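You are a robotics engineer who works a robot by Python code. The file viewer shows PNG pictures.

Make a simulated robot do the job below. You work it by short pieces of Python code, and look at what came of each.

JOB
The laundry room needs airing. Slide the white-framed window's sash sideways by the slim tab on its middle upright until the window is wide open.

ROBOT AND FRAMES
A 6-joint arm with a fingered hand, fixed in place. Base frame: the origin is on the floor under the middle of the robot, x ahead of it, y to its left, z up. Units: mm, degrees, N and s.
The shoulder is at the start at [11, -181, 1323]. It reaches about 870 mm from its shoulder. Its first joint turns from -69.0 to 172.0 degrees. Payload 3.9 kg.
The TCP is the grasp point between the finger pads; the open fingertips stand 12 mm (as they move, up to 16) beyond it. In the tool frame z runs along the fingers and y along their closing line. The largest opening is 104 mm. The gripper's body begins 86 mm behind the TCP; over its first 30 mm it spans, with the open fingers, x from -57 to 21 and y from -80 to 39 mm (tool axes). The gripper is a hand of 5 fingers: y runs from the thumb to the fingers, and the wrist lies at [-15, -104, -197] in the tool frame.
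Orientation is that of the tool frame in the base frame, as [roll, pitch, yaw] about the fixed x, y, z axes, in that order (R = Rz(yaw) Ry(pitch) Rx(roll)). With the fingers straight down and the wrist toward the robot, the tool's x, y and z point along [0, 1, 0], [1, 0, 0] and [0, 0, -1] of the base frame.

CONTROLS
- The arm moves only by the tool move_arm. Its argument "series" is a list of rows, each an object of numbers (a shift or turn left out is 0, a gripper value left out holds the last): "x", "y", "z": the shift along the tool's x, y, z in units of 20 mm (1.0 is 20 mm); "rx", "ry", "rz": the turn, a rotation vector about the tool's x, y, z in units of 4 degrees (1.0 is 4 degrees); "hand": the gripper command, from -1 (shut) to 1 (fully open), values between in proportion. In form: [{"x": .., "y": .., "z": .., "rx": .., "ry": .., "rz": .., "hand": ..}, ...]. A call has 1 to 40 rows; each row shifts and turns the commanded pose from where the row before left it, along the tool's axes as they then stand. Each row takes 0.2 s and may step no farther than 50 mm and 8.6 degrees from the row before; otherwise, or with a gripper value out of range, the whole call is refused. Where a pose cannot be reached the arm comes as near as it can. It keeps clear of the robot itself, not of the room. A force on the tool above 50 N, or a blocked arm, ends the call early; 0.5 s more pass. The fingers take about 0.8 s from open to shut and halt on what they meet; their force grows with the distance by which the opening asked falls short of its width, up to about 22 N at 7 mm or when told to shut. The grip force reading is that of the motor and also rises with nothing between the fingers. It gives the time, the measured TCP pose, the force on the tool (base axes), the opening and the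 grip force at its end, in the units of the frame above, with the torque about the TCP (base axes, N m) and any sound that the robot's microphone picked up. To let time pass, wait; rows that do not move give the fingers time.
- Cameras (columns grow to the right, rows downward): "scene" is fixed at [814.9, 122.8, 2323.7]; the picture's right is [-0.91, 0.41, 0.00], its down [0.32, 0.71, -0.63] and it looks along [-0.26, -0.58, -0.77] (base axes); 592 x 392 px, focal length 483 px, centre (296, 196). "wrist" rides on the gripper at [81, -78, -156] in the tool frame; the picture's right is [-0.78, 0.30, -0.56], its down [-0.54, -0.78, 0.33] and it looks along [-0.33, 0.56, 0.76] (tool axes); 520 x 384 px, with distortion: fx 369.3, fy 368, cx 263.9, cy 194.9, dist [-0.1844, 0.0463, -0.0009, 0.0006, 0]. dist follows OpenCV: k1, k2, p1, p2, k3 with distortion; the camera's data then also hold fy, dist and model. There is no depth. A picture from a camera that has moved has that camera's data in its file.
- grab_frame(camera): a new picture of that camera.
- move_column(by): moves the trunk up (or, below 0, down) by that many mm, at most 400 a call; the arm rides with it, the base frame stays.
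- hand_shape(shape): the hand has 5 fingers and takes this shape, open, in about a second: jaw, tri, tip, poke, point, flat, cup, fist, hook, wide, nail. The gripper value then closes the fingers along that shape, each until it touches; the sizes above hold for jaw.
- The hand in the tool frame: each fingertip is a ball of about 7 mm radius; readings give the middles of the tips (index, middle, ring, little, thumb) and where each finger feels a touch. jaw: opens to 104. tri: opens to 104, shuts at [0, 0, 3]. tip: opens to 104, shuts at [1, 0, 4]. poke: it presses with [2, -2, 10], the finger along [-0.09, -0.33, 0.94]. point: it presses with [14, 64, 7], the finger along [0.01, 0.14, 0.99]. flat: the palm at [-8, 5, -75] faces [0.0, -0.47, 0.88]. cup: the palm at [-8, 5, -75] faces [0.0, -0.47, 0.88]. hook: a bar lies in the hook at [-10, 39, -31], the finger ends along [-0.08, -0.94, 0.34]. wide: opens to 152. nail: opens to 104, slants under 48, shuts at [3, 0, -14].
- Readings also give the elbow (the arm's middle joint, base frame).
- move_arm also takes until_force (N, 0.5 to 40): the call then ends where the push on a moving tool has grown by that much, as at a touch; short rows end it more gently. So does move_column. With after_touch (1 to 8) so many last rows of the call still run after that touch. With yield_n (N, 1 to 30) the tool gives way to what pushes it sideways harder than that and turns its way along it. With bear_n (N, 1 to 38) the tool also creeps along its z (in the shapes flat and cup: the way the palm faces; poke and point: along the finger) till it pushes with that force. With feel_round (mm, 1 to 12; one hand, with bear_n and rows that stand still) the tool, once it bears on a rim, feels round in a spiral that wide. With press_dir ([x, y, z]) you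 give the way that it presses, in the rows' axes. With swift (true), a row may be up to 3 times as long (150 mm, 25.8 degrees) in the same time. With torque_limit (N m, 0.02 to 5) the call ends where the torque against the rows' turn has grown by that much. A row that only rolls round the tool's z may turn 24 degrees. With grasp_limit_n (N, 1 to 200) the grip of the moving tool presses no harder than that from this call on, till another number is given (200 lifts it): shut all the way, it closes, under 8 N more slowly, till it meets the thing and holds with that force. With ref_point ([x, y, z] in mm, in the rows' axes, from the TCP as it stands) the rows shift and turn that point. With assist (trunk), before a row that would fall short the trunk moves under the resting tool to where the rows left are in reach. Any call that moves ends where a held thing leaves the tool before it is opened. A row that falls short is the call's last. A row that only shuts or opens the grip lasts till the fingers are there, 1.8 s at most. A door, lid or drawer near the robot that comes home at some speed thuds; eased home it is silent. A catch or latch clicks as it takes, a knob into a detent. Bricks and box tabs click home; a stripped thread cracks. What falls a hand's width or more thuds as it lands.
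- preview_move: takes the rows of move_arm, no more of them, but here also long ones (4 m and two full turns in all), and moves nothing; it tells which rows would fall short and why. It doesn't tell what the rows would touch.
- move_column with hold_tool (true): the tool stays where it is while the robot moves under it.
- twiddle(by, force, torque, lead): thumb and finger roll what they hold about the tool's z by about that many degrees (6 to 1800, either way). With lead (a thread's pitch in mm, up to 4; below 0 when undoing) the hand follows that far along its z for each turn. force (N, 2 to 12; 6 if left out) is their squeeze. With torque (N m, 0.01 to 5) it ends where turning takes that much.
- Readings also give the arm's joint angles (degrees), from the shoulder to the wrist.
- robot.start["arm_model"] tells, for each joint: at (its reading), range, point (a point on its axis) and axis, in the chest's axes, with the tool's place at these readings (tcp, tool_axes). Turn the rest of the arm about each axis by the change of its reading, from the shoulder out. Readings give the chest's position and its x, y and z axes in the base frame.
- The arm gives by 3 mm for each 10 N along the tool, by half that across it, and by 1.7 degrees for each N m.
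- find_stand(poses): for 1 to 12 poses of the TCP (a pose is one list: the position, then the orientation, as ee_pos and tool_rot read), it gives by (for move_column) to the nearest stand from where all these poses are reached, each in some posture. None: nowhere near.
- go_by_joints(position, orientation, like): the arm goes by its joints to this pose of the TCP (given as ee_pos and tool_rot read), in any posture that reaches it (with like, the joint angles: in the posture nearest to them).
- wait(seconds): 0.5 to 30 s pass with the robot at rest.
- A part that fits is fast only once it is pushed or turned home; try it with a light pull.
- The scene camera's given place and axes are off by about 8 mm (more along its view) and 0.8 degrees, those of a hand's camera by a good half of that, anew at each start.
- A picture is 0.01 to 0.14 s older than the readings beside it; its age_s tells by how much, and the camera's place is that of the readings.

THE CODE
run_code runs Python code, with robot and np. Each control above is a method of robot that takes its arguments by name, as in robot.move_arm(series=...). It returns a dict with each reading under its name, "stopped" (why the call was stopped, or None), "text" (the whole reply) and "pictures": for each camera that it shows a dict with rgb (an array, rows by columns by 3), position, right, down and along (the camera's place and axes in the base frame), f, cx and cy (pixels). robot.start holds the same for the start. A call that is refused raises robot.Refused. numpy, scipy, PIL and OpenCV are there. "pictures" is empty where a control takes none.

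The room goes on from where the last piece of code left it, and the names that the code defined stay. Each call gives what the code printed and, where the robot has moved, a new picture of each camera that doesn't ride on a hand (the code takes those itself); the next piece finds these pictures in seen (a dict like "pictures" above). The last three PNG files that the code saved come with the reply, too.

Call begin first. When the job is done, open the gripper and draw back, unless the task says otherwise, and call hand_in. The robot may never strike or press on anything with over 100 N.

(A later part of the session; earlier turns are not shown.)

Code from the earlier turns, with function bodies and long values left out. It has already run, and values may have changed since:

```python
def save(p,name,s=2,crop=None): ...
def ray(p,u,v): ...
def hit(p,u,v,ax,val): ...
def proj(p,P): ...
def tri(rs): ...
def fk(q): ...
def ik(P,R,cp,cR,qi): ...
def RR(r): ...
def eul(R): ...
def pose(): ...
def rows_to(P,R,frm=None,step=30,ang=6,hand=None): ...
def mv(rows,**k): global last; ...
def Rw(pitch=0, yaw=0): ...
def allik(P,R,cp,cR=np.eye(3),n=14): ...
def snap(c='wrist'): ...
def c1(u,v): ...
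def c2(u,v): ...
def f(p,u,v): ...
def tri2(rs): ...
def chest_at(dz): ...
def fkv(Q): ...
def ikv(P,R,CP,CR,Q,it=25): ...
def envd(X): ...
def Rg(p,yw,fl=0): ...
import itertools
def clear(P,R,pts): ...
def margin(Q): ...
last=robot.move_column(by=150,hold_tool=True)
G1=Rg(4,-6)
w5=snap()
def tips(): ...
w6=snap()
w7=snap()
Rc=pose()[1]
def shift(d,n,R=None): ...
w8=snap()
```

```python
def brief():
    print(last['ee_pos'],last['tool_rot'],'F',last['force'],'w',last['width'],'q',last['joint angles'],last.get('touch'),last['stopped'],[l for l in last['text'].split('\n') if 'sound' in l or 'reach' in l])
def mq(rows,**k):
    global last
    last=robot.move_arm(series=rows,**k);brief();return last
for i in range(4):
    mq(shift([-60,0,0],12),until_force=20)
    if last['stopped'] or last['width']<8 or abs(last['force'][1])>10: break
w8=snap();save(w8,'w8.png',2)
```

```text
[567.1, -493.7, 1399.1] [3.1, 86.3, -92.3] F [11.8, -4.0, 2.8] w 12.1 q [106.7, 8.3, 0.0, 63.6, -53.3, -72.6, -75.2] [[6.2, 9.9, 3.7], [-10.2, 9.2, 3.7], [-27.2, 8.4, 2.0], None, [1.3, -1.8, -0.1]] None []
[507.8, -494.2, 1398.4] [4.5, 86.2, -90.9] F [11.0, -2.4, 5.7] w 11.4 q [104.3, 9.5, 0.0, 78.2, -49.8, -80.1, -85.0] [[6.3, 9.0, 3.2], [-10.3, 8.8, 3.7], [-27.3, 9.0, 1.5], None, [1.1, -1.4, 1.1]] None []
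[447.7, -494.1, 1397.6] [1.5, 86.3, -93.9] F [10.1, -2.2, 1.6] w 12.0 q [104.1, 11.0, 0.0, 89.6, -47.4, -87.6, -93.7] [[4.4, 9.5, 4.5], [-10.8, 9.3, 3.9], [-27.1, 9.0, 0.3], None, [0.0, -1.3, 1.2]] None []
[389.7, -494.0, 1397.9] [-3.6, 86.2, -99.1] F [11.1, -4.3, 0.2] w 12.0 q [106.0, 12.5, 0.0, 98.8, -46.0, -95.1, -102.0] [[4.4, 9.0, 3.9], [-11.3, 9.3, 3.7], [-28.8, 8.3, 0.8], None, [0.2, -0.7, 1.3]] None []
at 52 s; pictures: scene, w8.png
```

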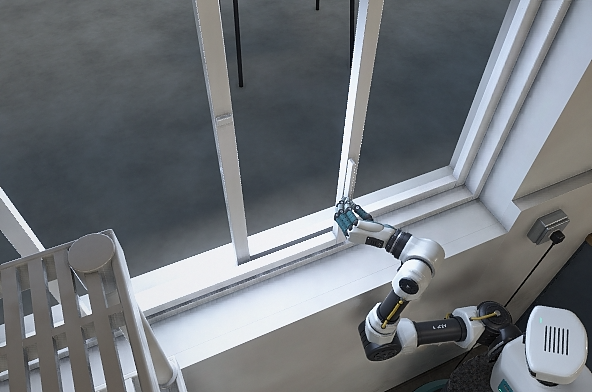

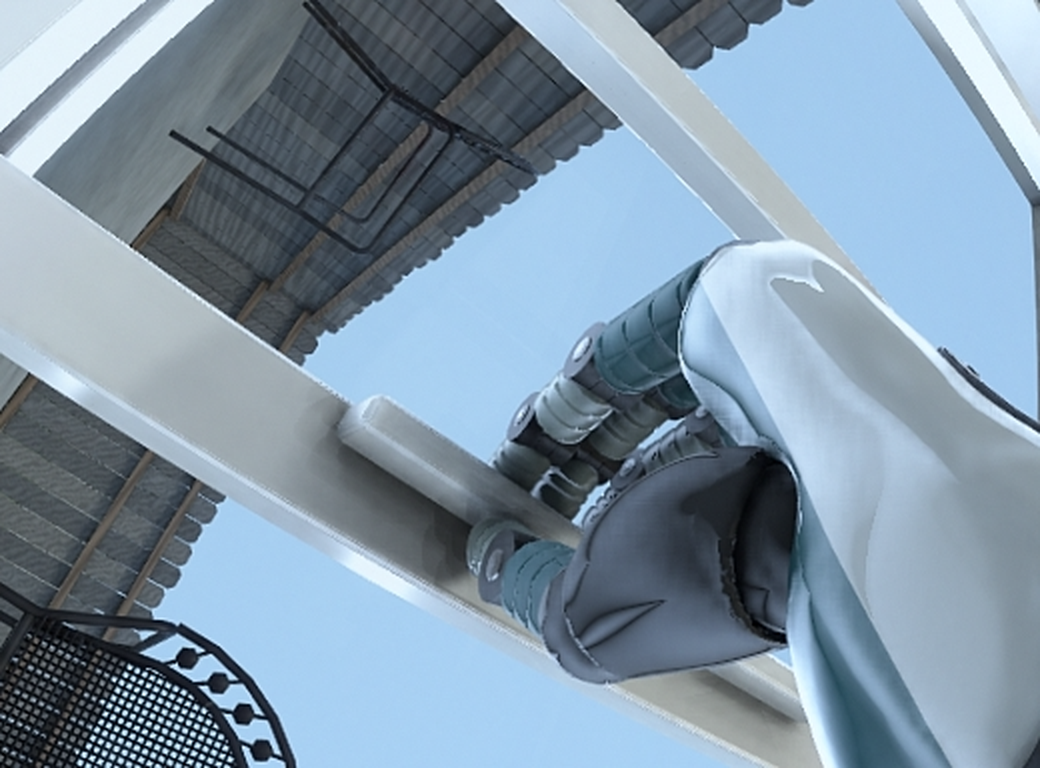

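```python
xs2=np.arange(390,-40,-20.)
combos=list(itertools.product((1385,1410,1440,1470,1500),(0,5,10,15),(-30,-26,-22,-18),(-150,-200,-250,-300)))
R=np.array([Rg(c[1],c[2],0) for c in combos]);CH=[chest_at(c[3]) for c in combos];CP=np.array([c[0] for c in CH]);CR=np.array([c[1] for c in CH])
Q=np.tile(np.array(last['joint angles'],float),(len(combos),1));ok=[];Qs=[];cl=[];W=[]
for x in xs2:
    P=np.array([[x,-493,c[0]] for c in combos],float)
    Q,e,pts=ikv(P,R,CP,CR,Q,it=12 if x<390 else 30)
    ok.append((e<2)&(margin(Q)>4)&(clear(P,R,pts)>5));Qs.append(Q.copy());cl.append(clear(P,R,pts));W.append(pts[:,5])
ok=np.array(ok).T;Qs=np.array(Qs);cl=np.array(cl);W=np.array(W)
sc_=ok.sum(1)+100*ok[:,0]-np.array([c[1]-c[2] for c in combos])/100
for i in np.argsort(-sc_)[:30]: print(combos[i],''.join('#' if o else '.' for o in ok[i]),Qs[0,i].round(0),Qs[-1,i].round(0),np.abs(Qs[:,i,5]).max().round(),cl[-4:,i].round(),W[-1,i].round())
```

```text
(1500, 0, -18, -200) ###################### [110.  10.   0.  74. -62. -86. -87.] [ 152.   15.    0.   96.  -66. -108. -149.] 108.0 [63. 45. 28. 12.] [ -68. -273. 1515.]
(1500, 0, -18, -250) ###################### [124.   8.   0.  63. -63. -85. -87.] [ 163.   12.    0.   82.  -67. -104. -142.] 104.0 [63. 45. 28. 12.] [ -68. -273. 1515.]
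(1440, 0, -18, -250) ###################### [113.  10.   0.  78. -61. -88. -90.] [ 159.   15.    0.   96.  -66. -108. -151.] 108.0 [63. 45. 28. 12.] [ -68. -273. 1455.]
(1470, 0, -18, -200) ###################### [105.  10.   0.  81. -61. -88. -88.] [ 150.   17.    0.  103.  -65. -111. -153.] 111.0 [63. 45. 28. 12.] [ -68. -273. 1485.]
(1470, 0, -18, -250) ###################### [119.   9.   0.  71. -62. -87. -89.] [ 161.   13.    0.   89.  -67. -106. -147.] 106.0 [63. 45. 28. 12.] [ -68. -273. 1485.]
(1500, 0, -22, -200) ###################### [110.   9.   0.  71. -66. -85. -84.] [ 150.   15.    0.   97.  -67. -105. -148.] 105.0 [63. 54. 37. 19.] [ -53. -271. 1515.]
(1500, 0, -22, -150) ###################### [ 98.  10.   0.  80. -65. -86. -83.] [ 140.   19.    0.  110.  -65. -110. -152.] 110.0 [63. 54. 37. 19.] [ -53. -271. 1515.]
(1500, 0, -22, -250) ###################### [124.   8.   0.  60. -68. -84. -84.] [ 161.   12.    0.   83.  -69. -100. -141.] 100.0 [63. 54. 37. 19.] [ -53. -271. 1515.]
(1470, 0, -22, -200) ###################### [105.  10.   0.  78. -65. -87. -85.] [ 147.   17.    0.  104.  -67. -107. -151.] 107.0 [63. 54. 37. 19.] [ -53. -271. 1485.]
(1440, 0, -22, -250) ###################### [113.  10.   0.  75. -65. -87. -87.] [ 156.   15.    0.   97.  -68. -105. -150.] 105.0 [63. 54. 37. 19.] [ -53. -271. 1455.]
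(1440, 0, -22, -200) ###################### [ 99.  11.   0.  84. -64. -88. -86.] [ 145.   19.    0.  110.  -66. -110. -155.] 111.0 [63. 54. 37. 19.] [ -53. -271. 1455.]
(1470, 0, -22, -250) ###################### [118.   9.   0.  68. -67. -85. -86.] [ 158.   13.    0.   90.  -69. -103. -146.] 103.0 [63. 54. 37. 19.] [ -53. -271. 1485.]
(1410, 0, -22, -300) ###################### [123.  10.   0.  72. -66. -87. -89.] [ 166.   13.    0.   89.  -69. -103. -148.] 103.0 [63. 54. 37. 19.] [ -53. -271. 1425.]
(1410, 0, -22, -250) ###################### [107.  11.   0.  82. -64. -88. -88.] [ 154.   17.    0.  104.  -67. -108. -154.] 108.0 [63. 54. 37. 19.] [ -53. -271. 1425.]
(1385, 0, -22, -300) ###################### [118.  10.   0.  78. -65. -88. -91.] [ 164.   14.    0.   95.  -69. -105. -152.] 105.0 [63. 54. 37. 19.] [ -53. -271. 1400.]
(1385, 0, -22, -250) ###################### [103.  12.   0.  87. -64. -89. -89.] [ 152.   19.    0.  109.  -66. -110. -157.] 111.0 [63. 54. 37. 19.] [ -53. -271. 1400.]
(1470, 5, -18, -250) ###################### [115.  10.   0.  75. -62. -84. -93.] [ 159.   13.    0.   94.  -64. -105. -152.] 105.0 [64. 46. 29. 12.] [ -68. -273. 1468.]
(1470, 5, -18, -200) ###################### [102.  11.   0.  85. -60. -85. -91.] [ 149.   17.    0.  107.  -62. -111. -157.] 111.0 [64. 46. 29. 12.] [ -68. -273. 1468.]
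(1500, 5, -18, -250) ###################### [121.   9.   0.  68. -63. -82. -91.] [ 162.   12.    0.   86.  -64. -103. -147.] 103.0 [64. 46. 29. 12.] [ -68. -273. 1498.]
(1500, 5, -18, -200) ###################### [107.  10.   0.  78. -61. -83. -91.] [ 151.   15.    0.  101.  -63. -108. -153.] 108.0 [64. 46. 29. 12.] [ -68. -273. 1498.]
(1440, 5, -18, -250) ###################### [110.  10.   0.  82. -61. -85. -94.] [ 157.   15.    0.  100.  -63. -108. -156.] 108.0 [64. 46. 29. 12.] [ -68. -273. 1438.]
(1385, 5, -18, -300) ###################### [115.  11.   0.  85. -60. -87. -97.] [ 166.   15.    0.   98.  -64. -108. -157.] 108.0 [63. 46. 29. 12.] [ -68. -273. 1383.]
(1440, 0, -26, -250) ###################### [113.  10.   0.  72. -70. -86. -84.] [ 153.   15.    0.   98.  -69. -102. -149.] 102.0 [62. 62. 45. 26.] [ -37. -270. 1455.]
(1500, 0, -26, -150) ###################### [ 98.  10.   0.  77. -69. -86. -80.] [ 137.   19.    0.  110.  -66. -106. -151.] 106.0 [62. 62. 45. 26.] [ -37. -270. 1515.]
(1410, 0, -26, -200) ###################### [ 94.  12.   0.  87. -67. -88. -83.] [ 140.   23.    0.  117.  -65. -111. -157.] 111.0 [62. 62. 45. 26.] [ -37. -270. 1425.]
(1500, 0, -26, -200) ###################### [110.  10.   0.  68. -70. -85. -81.] [ 147.   15.    0.   98.  -69. -101. -146.] 101.0 [62. 62. 45. 26.] [ -37. -270. 1515.]
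(1410, 0, -26, -250) ###################### [107.  11.   0.  79. -68. -87. -85.] [ 151.   17.    0.  105.  -68. -104. -153.] 105.0 [62. 62. 45. 26.] [ -37. -270. 1425.]
(1410, 0, -26, -300) ###################### [122.  10.   0.  69. -70. -86. -86.] [ 163.   13.    0.   90.  -71.  -99. -147.] 100.0 [62. 62. 45. 26.] [ -37. -270. 1425.]
(1470, 0, -26, -150) ###################### [ 92.  11.   0.  82. -68. -87. -80.] [ 135.   22.    0.  117.  -65. -110. -154.] 110.0 [62. 62. 45. 26.] [ -37. -270. 1485.]
(1470, 0, -26, -250) ###################### [118.   9.   0.  65. -71. -85. -83.] [ 156.   14.    0.   91.  -70.  -99. -145.] 99.0 [62. 62. 45. 26.] [ -37. -270. 1485.]
at 52 s; pictures: none, as the robot has not moved
```

```python
mq(shift([5,0,0],3)+[{}]*2)
p,R_=pose();print('contacts',[None if t is None else (R_@np.array(t)+p).round(1) for t in last['touch']])
mq([{'hand':-0.45},{},{}])
mq(shift([0,30,0],4))
G2=Rg(0,-19)
mq(rows_to([392,-462,1460],G2,step=10,ang=3)+[{}])
mq(rows_to([392,-478,1460],G2,step=5,ang=3)+[{}])
print(tips())
w9=snap();save(w9,'w9.png',2)
print(robot.preview_move(series=rows_to([392,-492,1460],G2)+rows_to([-28,-492,1460],G2,frm=(np.array([392,-492,1460.]),G2),step=15))['text'])
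```

```text
[388.7, -493.8, 1398.2] [-0.5, 86.4, -96.3] F [3.8, -2.1, -0.5] w 12.1 q [105.7, 12.4, 0.0, 98.1, -46.4, -94.4, -101.2] [[3.8, 8.1, 3.7], [-10.8, 8.5, 3.5], [-27.3, 7.3, 0.5], None, [1.2, -2.2, -0.1]] None []
contacts [array([ 396.4, -498.5, 1394.6]), array([ 396.9, -497.5, 1409.2]), array([ 396.1, -493.3, 1425.5]), None, array([ 386.5, -493.6, 1397. ])]
[388.9, -493.4, 1398.1] [-2.1, 86.4, -97.9] F [-0.3, 0.4, 0.3] w 27.7 q [105.6, 12.5, 0.0, 97.9, -46.3, -94.3, -101.0] None None []
[387.9, -463.8, 1398.9] [4.4, 86.2, -91.5] F [-0.2, 0.0, 0.0] w 27.7 q [105.9, 7.1, 0.0, 98.7, -51.8, -94.1, -102.1] None None []
[391.0, -461.3, 1460.1] [16.1, 90.0, -93.1] F [0.4, 0.6, -0.2] w 27.7 q [117.0, 4.7, 0.0, 73.3, -67.6, -88.0, -88.8] None None []
[392.4, -477.9, 1459.7] [2.5, 89.9, -106.6] F [-0.1, -0.7, -0.7] w 27.7 q [117.1, 6.8, 0.0, 72.7, -65.6, -87.3, -88.7] None None []
[[ 410.845 -487.897 1453.508]
 [ 411.798 -488.195 1470.508]
 [ 412.916 -485.27  1487.902]
 [ 417.725 -474.74  1501.182]
 [ 370.503 -473.597 1460.204]]
every row is in reach
fingertips at the last pose, as now bent (base frame): [[-10.0, -505.0, 1453.0], [-9.0, -505.0, 1470.0], [-8.0, -501.0, 1487.0], [-3.0, -490.0, 1501.0], [-50.0, -490.0, 1459.0]]
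at 60 s; pictures: scene, w9.png
```

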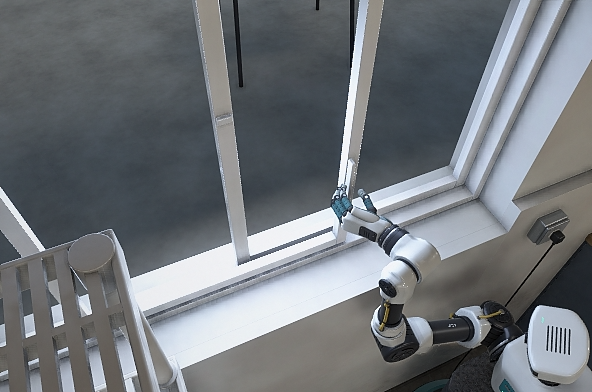

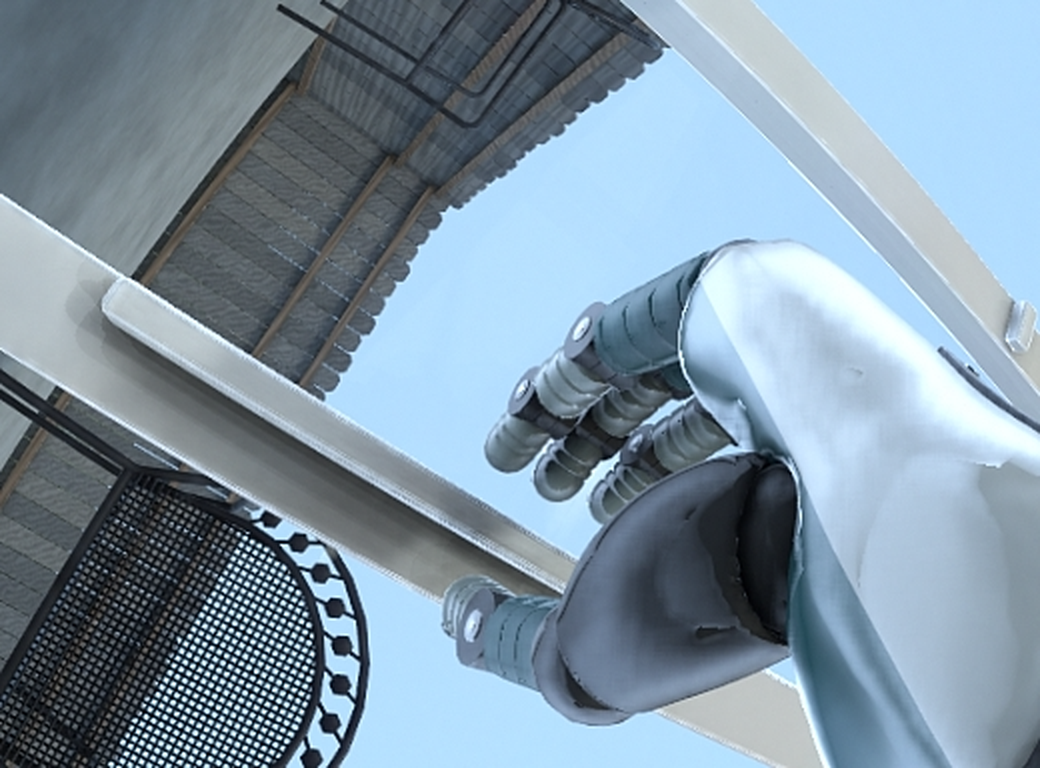

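```python
mq([{'hand':-0.58},{}])
mq(rows_to([390.5,-492,1460],G2,step=2),until_force=3)
mq([{'hand':-0.8},{},{'hand':-1.0},{},{},{}])
print(tips())
p,R_=pose();print('contacts',[None if t is None else (R_@np.array(t)+p).round(1) for t in last['touch']])
w9=snap();save(w9,'w9.png',2)
```

```text
[391.9, -478.0, 1459.9] [2.5, 89.9, -106.6] F [-0.5, 0.3, -0.7] w 20.3 q [117.1, 6.9, 0.0, 72.8, -65.6, -87.3, -88.8] None None []
[390.2, -490.9, 1459.2] [2.5, 89.9, -106.6] F [-1.0, 0.6, -0.1] w 21.5 q [117.3, 8.6, 0.0, 72.5, -63.9, -86.7, -88.9] None None []
[390.7, -491.8, 1459.9] [-60.0, 89.8, -168.9] F [1.5, -0.4, 1.0] w 10.3 q [117.4, 8.6, 0.0, 72.5, -63.7, -86.8, -89.2] [[7.0, 7.3, 4.7], [-11.5, 7.7, 6.1], [-28.6, 5.9, 2.5], None, [0.0, -6.4, -0.6]] None []
[[ 400.268 -498.365 1452.972]
 [ 400.807 -497.883 1470.57 ]
 [ 400.375 -496.223 1488.37 ]
 [ 404.065 -484.036 1502.749]
 [ 380.425 -490.927 1458.735]]
contacts [array([ 396.1, -498.6, 1452.9]), array([ 396. , -500.1, 1471.4]), array([ 395.6, -496.1, 1488.5]), None, array([ 384.8, -489.2, 1459.9])]
at 65 s; pictures: scene, w9.png
```

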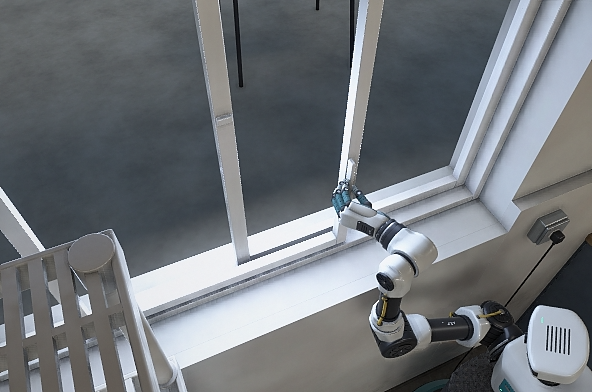

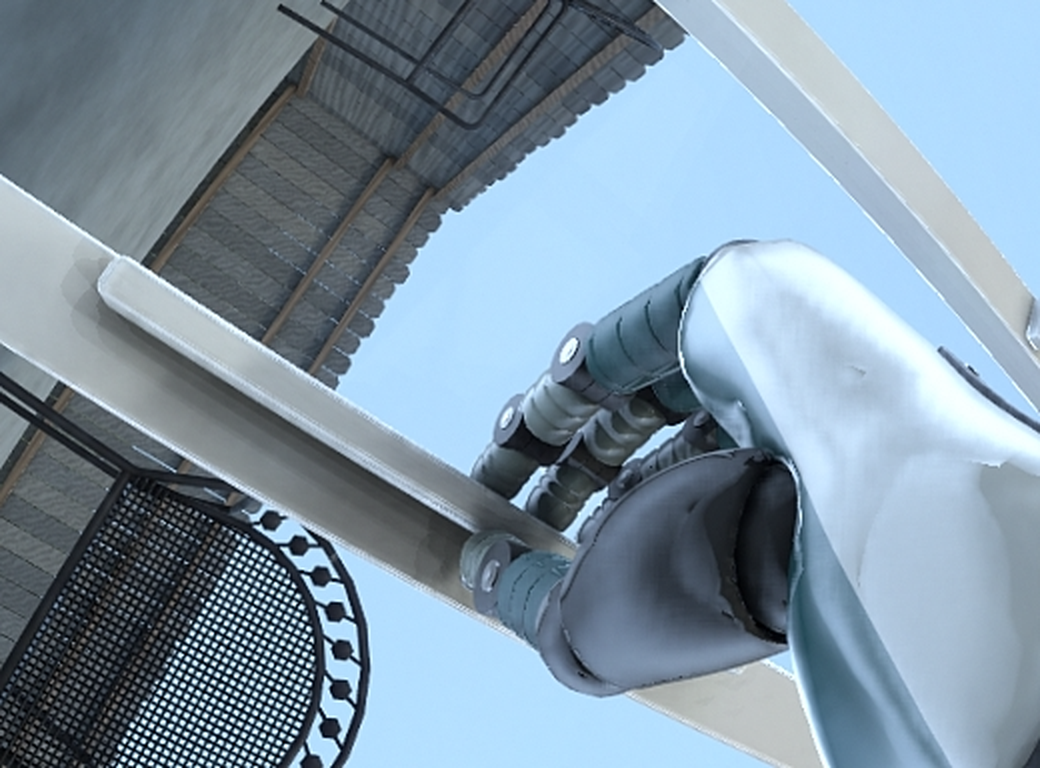

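```python
Rc=G2
mq(shift([-15,0,0],5),until_force=22)
for i in range(4):
    mq(shift([-57,0,0],12),until_force=12)
    if last['stopped'] or last['width']<6 or abs(last['force'][1])>10: break
w8=snap();save(w8,'w8.png',2)
```

```text
[382.5, -491.7, 1459.9] [-89.3, 89.4, 162.4] F [10.8, -1.0, 1.0] w 10.2 q [117.9, 8.7, 0.0, 74.6, -62.9, -88.2, -91.7] [[5.7, 9.4, 5.1], [-12.0, 8.5, 5.3], [-28.0, 7.2, 2.7], None, [-0.3, -3.6, -0.9]] None []
[326.4, -490.5, 1459.2] [-91.3, 89.5, 160.5] F [11.7, -0.8, 3.1] w 9.9 q [119.7, 9.6, 0.0, 82.9, -62.0, -92.4, -100.8] [[7.3, 8.7, 5.3], [-10.7, 10.0, 6.2], [-27.6, 8.0, 1.9], None, [-0.1, -4.8, 0.2]] None []
[268.9, -490.9, 1460.5] [-89.0, 89.6, 162.6] F [11.6, -1.0, 2.4] w 9.9 q [123.2, 10.6, 0.0, 89.0, -61.8, -96.2, -109.4] [[8.0, 7.3, 5.6], [-11.6, 9.2, 5.5], [-27.0, 6.5, 1.2], None, [0.5, -3.6, -0.3]] None []
[210.7, -491.5, 1460.5] [-89.0, 89.6, 162.6] F [11.7, -3.9, 3.7] w 10.0 q [128.1, 11.4, 0.0, 93.3, -62.1, -99.7, -118.0] [[8.4, 7.5, 5.6], [-12.5, 9.3, 6.2], [-28.4, 7.0, 1.2], None, [1.6, -3.2, -0.2]] None []
[155.2, -492.1, 1459.3] [-101.1, 89.5, 150.4] F [12.6, -3.5, 0.4] w 10.0 q [134.4, 11.9, 0.0, 95.7, -63.2, -102.5, -126.4] [[4.9, 7.7, 5.1], [-9.7, 9.9, 5.9], [-26.7, 7.5, 0.8], None, [0.6, -4.8, -0.7]] None []
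at 78 s; pictures: scene, w8.png
```

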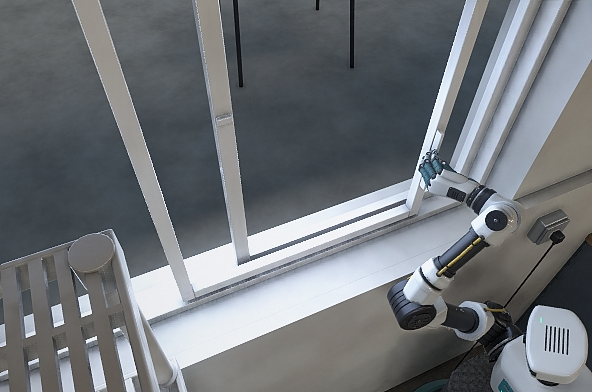

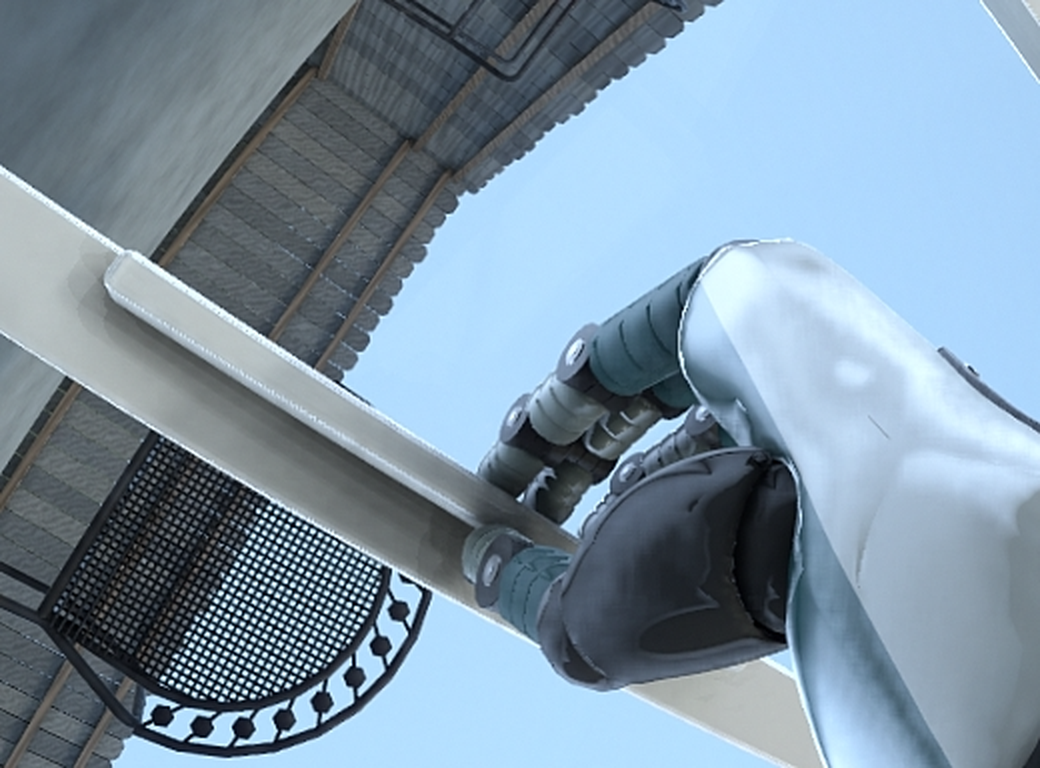

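```python
for i in range(3):
    mq(shift([-40,0,0],12),until_force=8)
    if last['stopped'] or last['width']<6 or abs(last['force'][1])>10: break
print(last['text'])
w8=snap();save(w8,'w8.png',2);s2=snap('scene');save(s2,'sc.png',5,(380,80,592,300))
```

```text
[114.4, -492.2, 1459.3] [-101.1, 89.5, 150.4] F [11.6, -2.4, 0.5] w 10.6 q [139.5, 12.4, 0.0, 96.3, -64.0, -104.1, -132.1] [[5.0, 8.7, 5.3], [-10.3, 9.1, 6.3], [-27.9, 7.6, 2.3], None, [0.5, -4.0, 0.3]] None []
[103.8, -489.2, 1458.6] [-67.8, 89.2, -175.7] F [8.0, -1.9, 0.5] w 10.6 q [140.8, 12.4, 0.0, 96.5, -63.8, -104.9, -133.9] [[5.4, 10.2, 4.9], [-9.2, 9.5, 6.3], [-27.3, 7.5, 2.2], None, [0.1, -3.2, -1.1]] stopped in row 7: the force on the tool changed by as much as was asked; the commanded pose now lies on the row's line, as far along as the tool got []
time_s: 82.4
ee_pos: [103.8, -489.2, 1458.6]
tool_rot: [-67.8, 89.2, -175.7]
force: [8.0, -1.9, 0.5]
ft_torque: [-0.05, 0.13, 0.21]
width: 10.6
grasp_force: 22.6
shape: jaw
fingertips: [[5.4, 14.3, 3.5], [-10.1, 13.4, 4.3], [-26.6, 13.5, 0.1], [-42.9, 10.0, -11.6], [1.2, -6.8, 0.9]]
touch: [[5.4, 10.2, 4.9], [-9.2, 9.5, 6.3], [-27.3, 7.5, 2.2], -, [0.1, -3.2, -1.1]]
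joint angles: [140.8, 12.4, 0.0, 96.5, -63.8, -104.9, -133.9]
elbow: [297.2, -253.8, 1287.1]
joints allow a turn about the tool's z of: [270.0, -60.0]
trunk travel left (down, up): [-175.0, 282.0]
chest position: [29.1, -2.7, 1066.7]
chest axes: [[0.9777, 0.0, -0.2101], [0.0006, 1.0, 0.0031], [0.2101, -0.0032, 0.9777]]
stopped in row 7: the force on the tool changed by as much as was asked; the commanded pose now lies on the row's line, as far along as the tool got
at 82 s; pictures: scene, w8.png, sc.png
```

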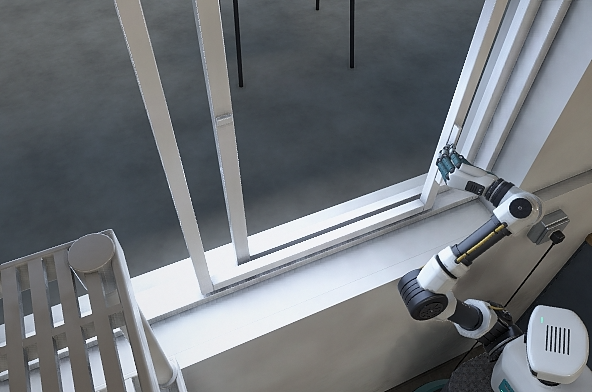

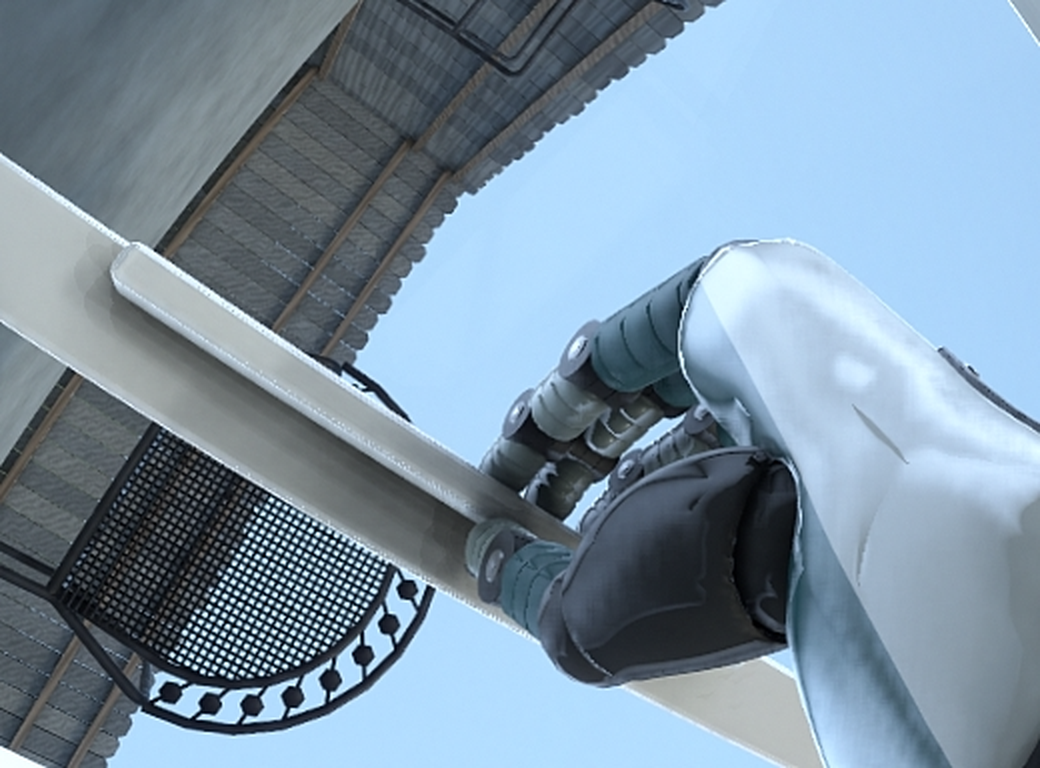

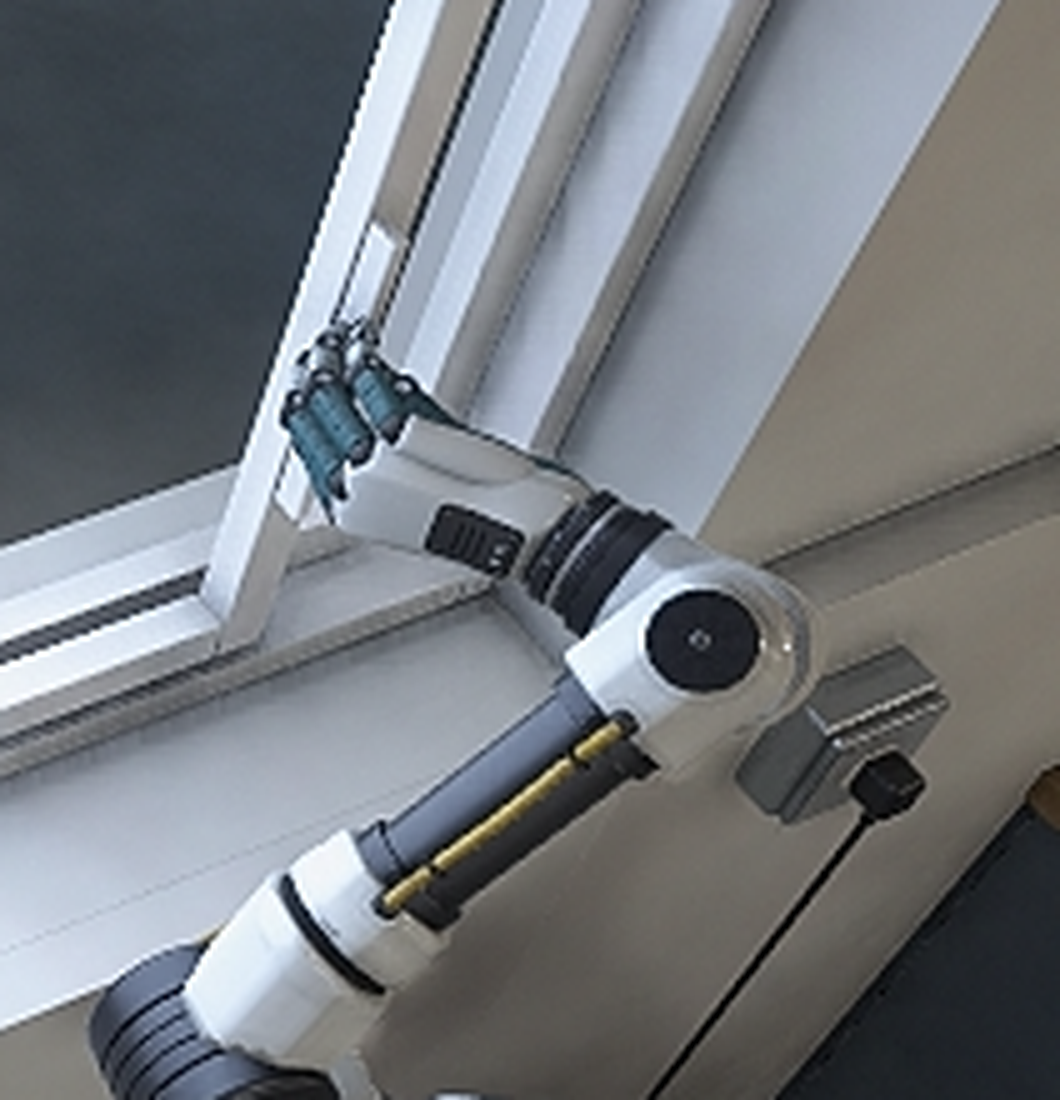

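```python
for i in range(5):
    mq(shift([-3,0,0],2)+[{}]*2)
    p,R_=pose();print('   contacts',[None if t is None else (R_@np.array(t)+p).round(1) for t in last['touch']], last.get('mean force'))
    if last['stopped'] or last['force'][0]>25: break
s3=snap('scene')
d=np.abs(s3['rgb'].astype(float)-s2['rgb'].astype(float)).mean(2)
for s in (s2,s3): print(s['rgb'][100,140:170].mean(1).round())
```

```text
[103.8, -489.2, 1458.5] [-68.9, 89.7, -177.1] F [9.7, -0.7, 0.7] w 10.7 q [140.9, 12.5, 0.0, 96.5, -63.9, -104.6, -133.5] [[5.1, 10.4, 5.2], [-9.5, 10.0, 6.1], [-26.5, 8.7, 1.9], None, [0.1, -3.3, -0.8]] None []
   contacts [array([ 112. , -497.4, 1453.4]), array([ 111.4, -498.1, 1468. ]), array([ 111.6, -493.7, 1485. ]), None, array([ 100.9, -487.4, 1458.4])] [9.95, -0.74, 0.11]
[103.5, -489.2, 1458.5] [-68.3, 89.5, -176.1] F [13.1, -0.4, 0.8] w 10.8 q [141.2, 12.5, 0.0, 96.5, -63.8, -104.8, -134.0] [[4.6, 9.9, 5.5], [-10.3, 9.4, 7.4], [-26.9, 9.0, 1.8], None, [-0.1, -1.9, -1.4]] None []
   contacts [array([ 111.2, -497.5, 1453.8]), array([ 110.3, -499.1, 1468.7]), array([ 111.8, -493.6, 1485.3]), None, array([ 102.1, -487.3, 1458.6])] [13.85, -1.59, 0.87]
[103.8, -489.1, 1459.4] [-75.0, 89.3, 177.4] F [18.6, -1.7, 0.1] w 11.1 q [141.8, 12.4, 0.0, 96.3, -63.9, -105.0, -134.5] [[4.9, 10.9, 5.1], [-9.2, 10.7, 6.9], [-27.1, 9.9, 2.2], None, [1.3, -1.8, -1.4]] None []
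   contacts [array([ 112.6, -497.3, 1454.4]), array([ 112. , -498.9, 1468.5]), array([ 112.9, -494.2, 1486.4]), None, array([ 102.5, -487.2, 1458.1])] [18.62, -1.17, 0.18]
[102.0, -489.7, 1459.9] [-73.0, 89.0, 179.5] F [23.4, -0.9, 0.4] w 11.5 q [142.4, 12.3, 0.0, 96.2, -64.0, -105.3, -135.0] [[5.3, 11.9, 4.9], [-10.2, 12.0, 7.0], [-26.7, 11.3, 2.3], None, [1.7, -1.2, -1.3]] None []
   contacts [array([ 111.8, -498. , 1454.4]), array([ 111.5, -500. , 1469.9]), array([ 112.5, -495.3, 1486.4]), None, array([ 101.2, -488.1, 1458.2])] [22.76, -1.34, 0.2]
[101.5, -490.3, 1460.3] [-76.7, 88.9, 176.2] F [27.6, 0.4, 0.6] w 11.8 q [142.9, 12.3, 0.0, 96.1, -64.0, -105.6, -135.6] [[4.5, 12.8, 4.9], [-10.6, 12.7, 6.9], [-28.2, 12.2, 1.5], None, [1.1, 1.3, -0.8]] None []
   contacts [array([ 112.2, -498.7, 1455.6]), array([ 111.8, -500.6, 1470.7]), array([ 113.3, -495.4, 1488.3]), None, array([ 103. , -489.9, 1459.2])] [27.44, 0.06, -0.11]
[ 88.  85.  70. 153. 182. 146. 151. 149. 149. 149. 151. 150. 149. 148. 150. 149. 149. 149. 149. 149. 149. 149. 150. 149. 148. 150.  66.  83.  84.  85.]
[ 88.  84.  69. 152. 181. 146. 150. 148. 149. 149. 149. 148. 149. 148. 149. 150. 148. 149. 149. 149. 149. 149. 150. 150. 147. 148.  68.  83.  83.  84.]
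at 87 s; pictures: scene
```

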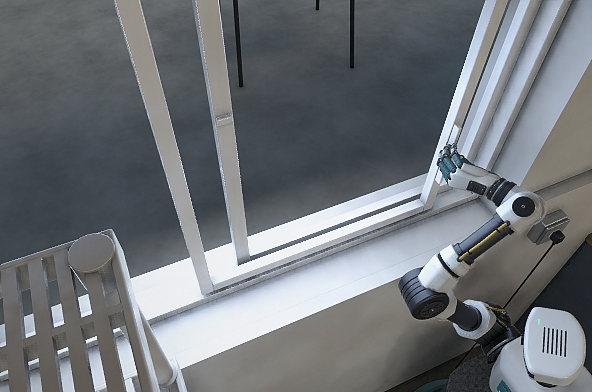

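```python
mq(shift([18,0,0],6)+[{}]*2)
if last['force'][0]>5: mq(shift([3,0,0],2)+[{}]*2)
p,R_=pose();print('   contacts',[None if t is None else (R_@np.array(t)+p).round(1) for t in last['touch']])
mq([{'hand':-0.45},{},{}])
mq(shift([0,50,0],6))
s4=snap('scene');print(s4['rgb'][100,140:170].mean(1).round())
r=rows_to([200,-400,1460],G2,step=15)
print(robot.preview_move(series=r)['text']);mq(r)
s4=snap('scene');save(s4,'sc.png',6,(390,90,540,250))
```

```text
[104.1, -490.7, 1459.1] [35.3, 89.9, -73.1] F [2.1, 1.3, 2.9] w 10.8 q [140.0, 12.7, 0.0, 96.8, -63.7, -104.2, -132.6] [[6.2, 10.0, 4.6], [-10.7, 9.9, 5.7], [-27.7, 9.2, 2.3], None, [0.8, -2.6, -1.2]] None []
   contacts [array([ 112.1, -498.2, 1452.9]), array([ 111.7, -499.2, 1469.8]), array([ 112.1, -495.7, 1486.8]), None, array([ 102. , -488.7, 1458.3])]
[103.1, -490.5, 1457.9] [155.8, 89.8, 47.0] F [0.1, 0.3, 0.7] w 29.6 q [139.7, 12.6, 0.0, 96.8, -64.0, -103.9, -132.4] None None []
[103.8, -440.3, 1458.6] [130.4, 89.8, 21.6] F [0.4, 1.2, -0.6] w 29.5 q [140.0, 4.0, 0.0, 97.8, -73.0, -103.4, -134.1] None None []
[ 88.  84.  70. 152. 181. 149. 151. 151. 150. 149. 149. 150. 149. 149. 149. 150. 150. 150. 150. 151. 150. 149. 150. 148. 148. 150.  68.  83.  84.  84.]
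every row is in reach
fingertips at the last pose, as now bent (base frame): [[218.0, -411.0, 1455.0], [219.0, -411.0, 1472.0], [221.0, -408.0, 1489.0], [226.0, -397.0, 1504.0], [178.0, -396.0, 1461.0]]
[200.7, -400.4, 1460.3] [130.4, 89.8, 21.6] F [0.3, -0.4, -0.4] w 29.5 q [128.7, -3.6, 0.0, 94.7, -77.9, -99.0, -120.0] None None []
at 94 s; pictures: scene, sc.png
```

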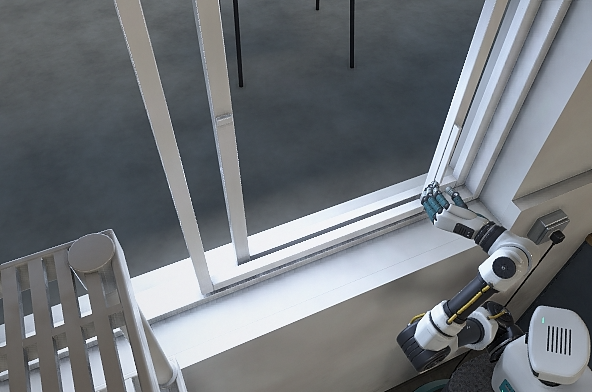

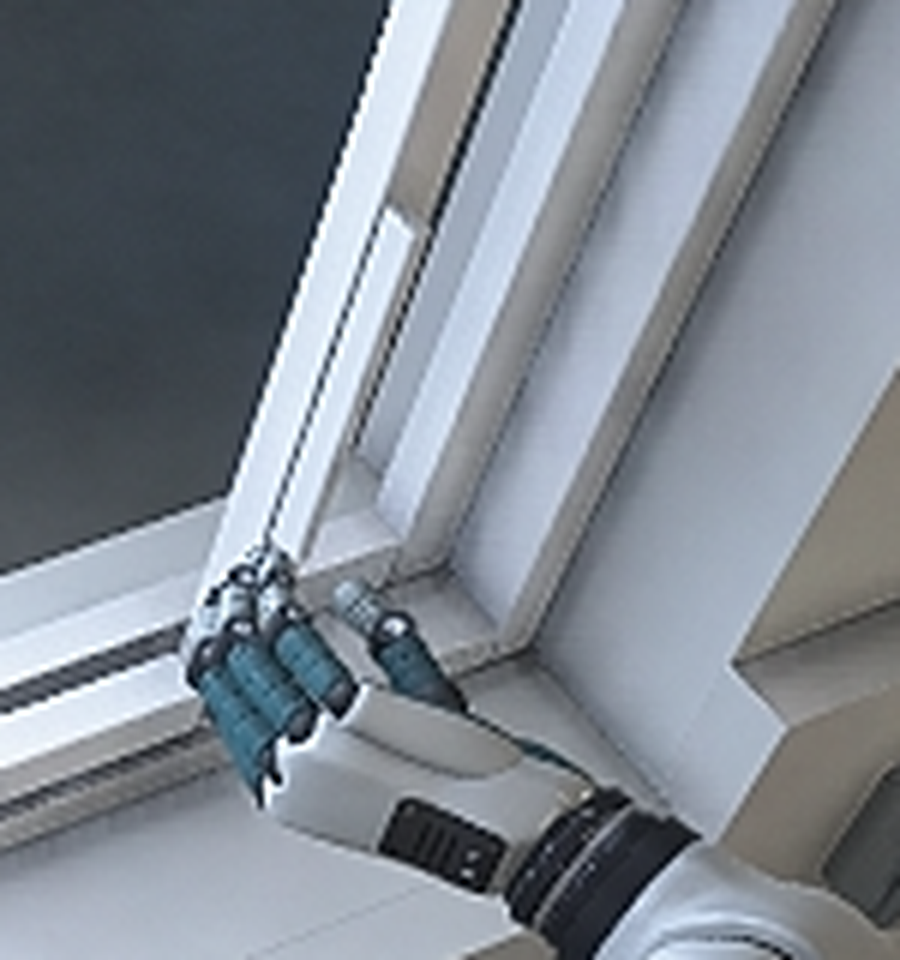

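```python
mq(rows_to([350,-330,1460],G2,step=20))
G3=Rg(25,-75)
r=rows_to([300,-290,1520],G3,step=15,ang=4)
pv=robot.preview_move(series=r)['text'];print(pv)
if pv.startswith('every'): mq(r)
wa=snap();save(wa,'wa.png',2.5)
s4=snap('scene');save(s4,'sc.png',6,(390,90,540,250))
print(proj(wa,[[107,-490,1543],[90,-506,2000],[90,-506,1200]])*2.5)
```

```text
[349.5, -330.3, 1459.3] [-26.9, 89.7, -136.3] F [-1.6, -0.2, -0.1] w 29.3 q [117.6, -12.8, 0.0, 78.7, -84.9, -93.5, -93.8] None None []
every row is in reach
fingertips at the last pose, as now bent (base frame): [[299.0, -312.0, 1516.0], [307.0, -311.0, 1532.0], [317.0, -309.0, 1546.0], [334.0, -306.0, 1554.0], [291.0, -270.0, 1522.0]]
[298.3, -290.9, 1519.9] [-0.5, 65.1, -165.4] F [0.5, 0.4, 0.5] w 29.3 q [113.8, -0.5, 0.0, 62.3, -128.9, -80.1, -92.6] None None []
[[ 343.047  392.256]
 [ 728.117  783.031]
 [-615.28  -571.979]]
at 101 s; pictures: scene, wa.png, sc.png
```

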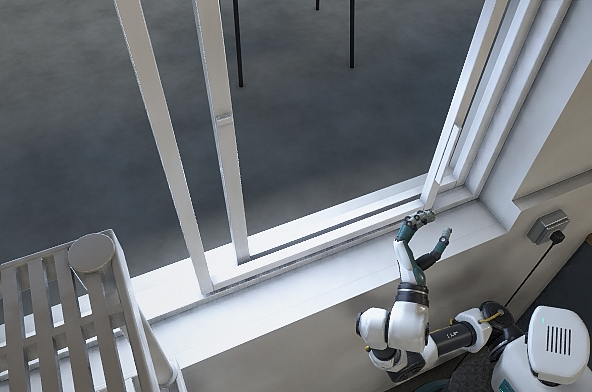

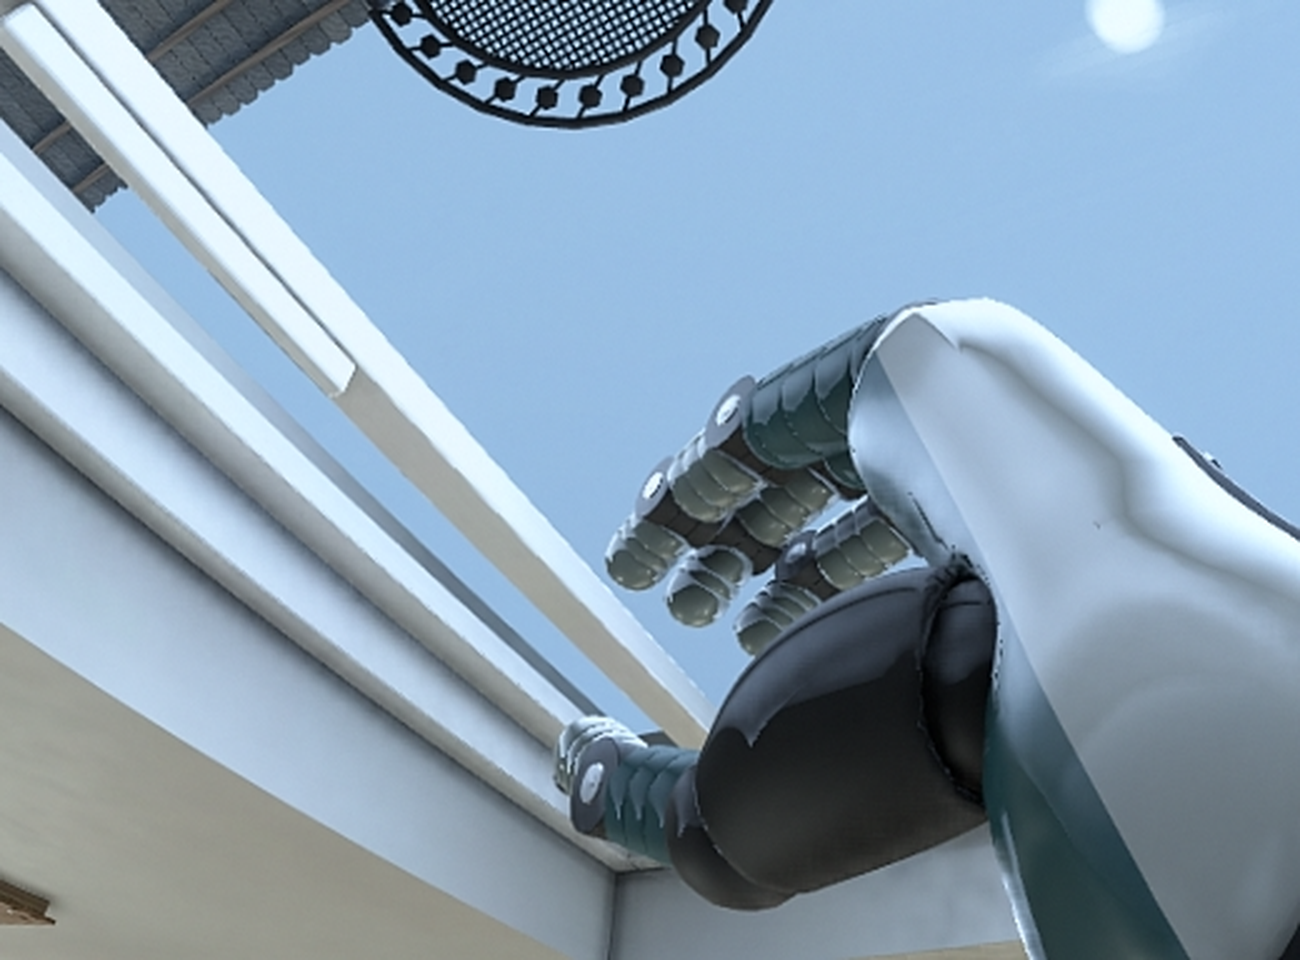

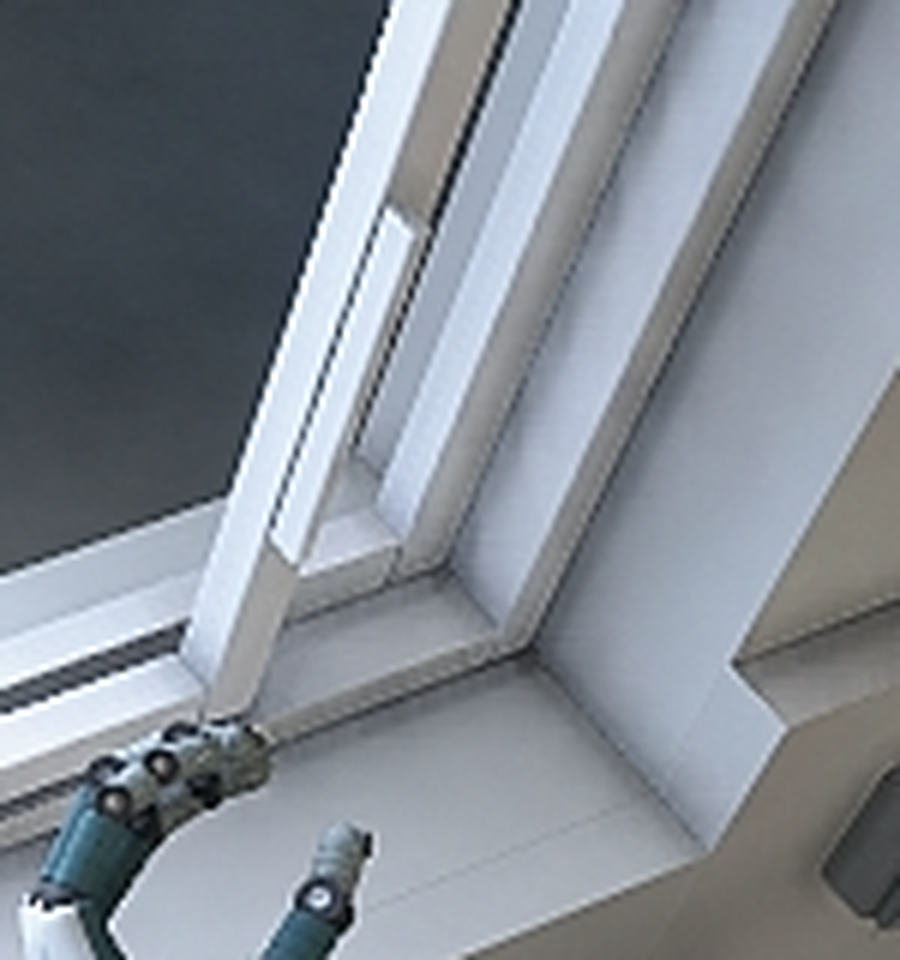

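```python
mq([{'hand':1.0},{},{},{}])
wa=snap();save(wa,'wa.png',4,(150,230,420,384))
r=rows_to([400,-270,1480],Rg(15,-30),step=15,ang=4)
pv=robot.preview_move(series=r)['text'];print(pv)
if pv.startswith('every'): mq(r)
last=robot.wait(seconds=2);print(last['text'])
s5=snap('scene');print(s5['rgb'][100,140:170].mean(1).round());save(s5,'s.png',2)
wb=snap();save(wb,'wb.png',2)
```

```text
[298.5, -290.9, 1520.0] [-0.5, 65.1, -165.4] F [0.3, -0.4, 0.1] w 97.8 q [113.8, -0.5, 0.0, 62.2, -128.9, -80.2, -92.6] None None []
every row is in reach
fingertips at the last pose, as now bent (base frame): [[449.0, -302.0, 1475.0], [452.0, -300.0, 1492.0], [456.0, -293.0, 1507.0], [465.0, -272.0, 1517.0], [348.0, -241.0, 1481.0]]
[399.6, -270.3, 1479.1] [-0.4, 74.7, -120.3] F [0.0, -1.2, 0.0] w 97.8 q [112.0, -16.9, 0.0, 66.6, -100.4, -83.0, -86.0] None None []
time_s: 107.6
ee_pos: [399.3, -270.5, 1479.2]
tool_rot: [-0.4, 74.7, -120.3]
force: [-0.1, -0.4, -0.2]
mean force: [-0.07, 0.03, -0.12]
ft_torque: [-0.02, -0.03, 0.0]
width: 97.8
grasp_force: 0.0
shape: jaw
fingertips: [[5.9, 57.0, 3.8], [-10.0, 59.1, 4.2], [-27.7, 59.5, -0.1], [-42.8, 56.8, -19.6], [-0.3, -59.2, 2.7]]
joint angles: [112.0, -16.9, 0.0, 66.6, -100.5, -83.0, -86.1]
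elbow: [369.9, -87.3, 1144.2]
trunk travel left (down, up): [-175.0, 282.0]
chest position: [28.3, -0.3, 1066.4]
chest axes: [[0.9779, 0.0003, -0.209], [0.0, 1.0, 0.0013], [0.209, -0.0012, 0.9779]]
[ 88.  87.  69. 153. 181. 147. 150. 150. 149. 150. 150. 151. 151. 150. 150. 151. 151. 149. 151. 150. 150. 150. 151. 149. 147. 149.  67.  84.  84.  84.]
at 108 s; pictures: scene, wa.png, s.png, wb.png
```

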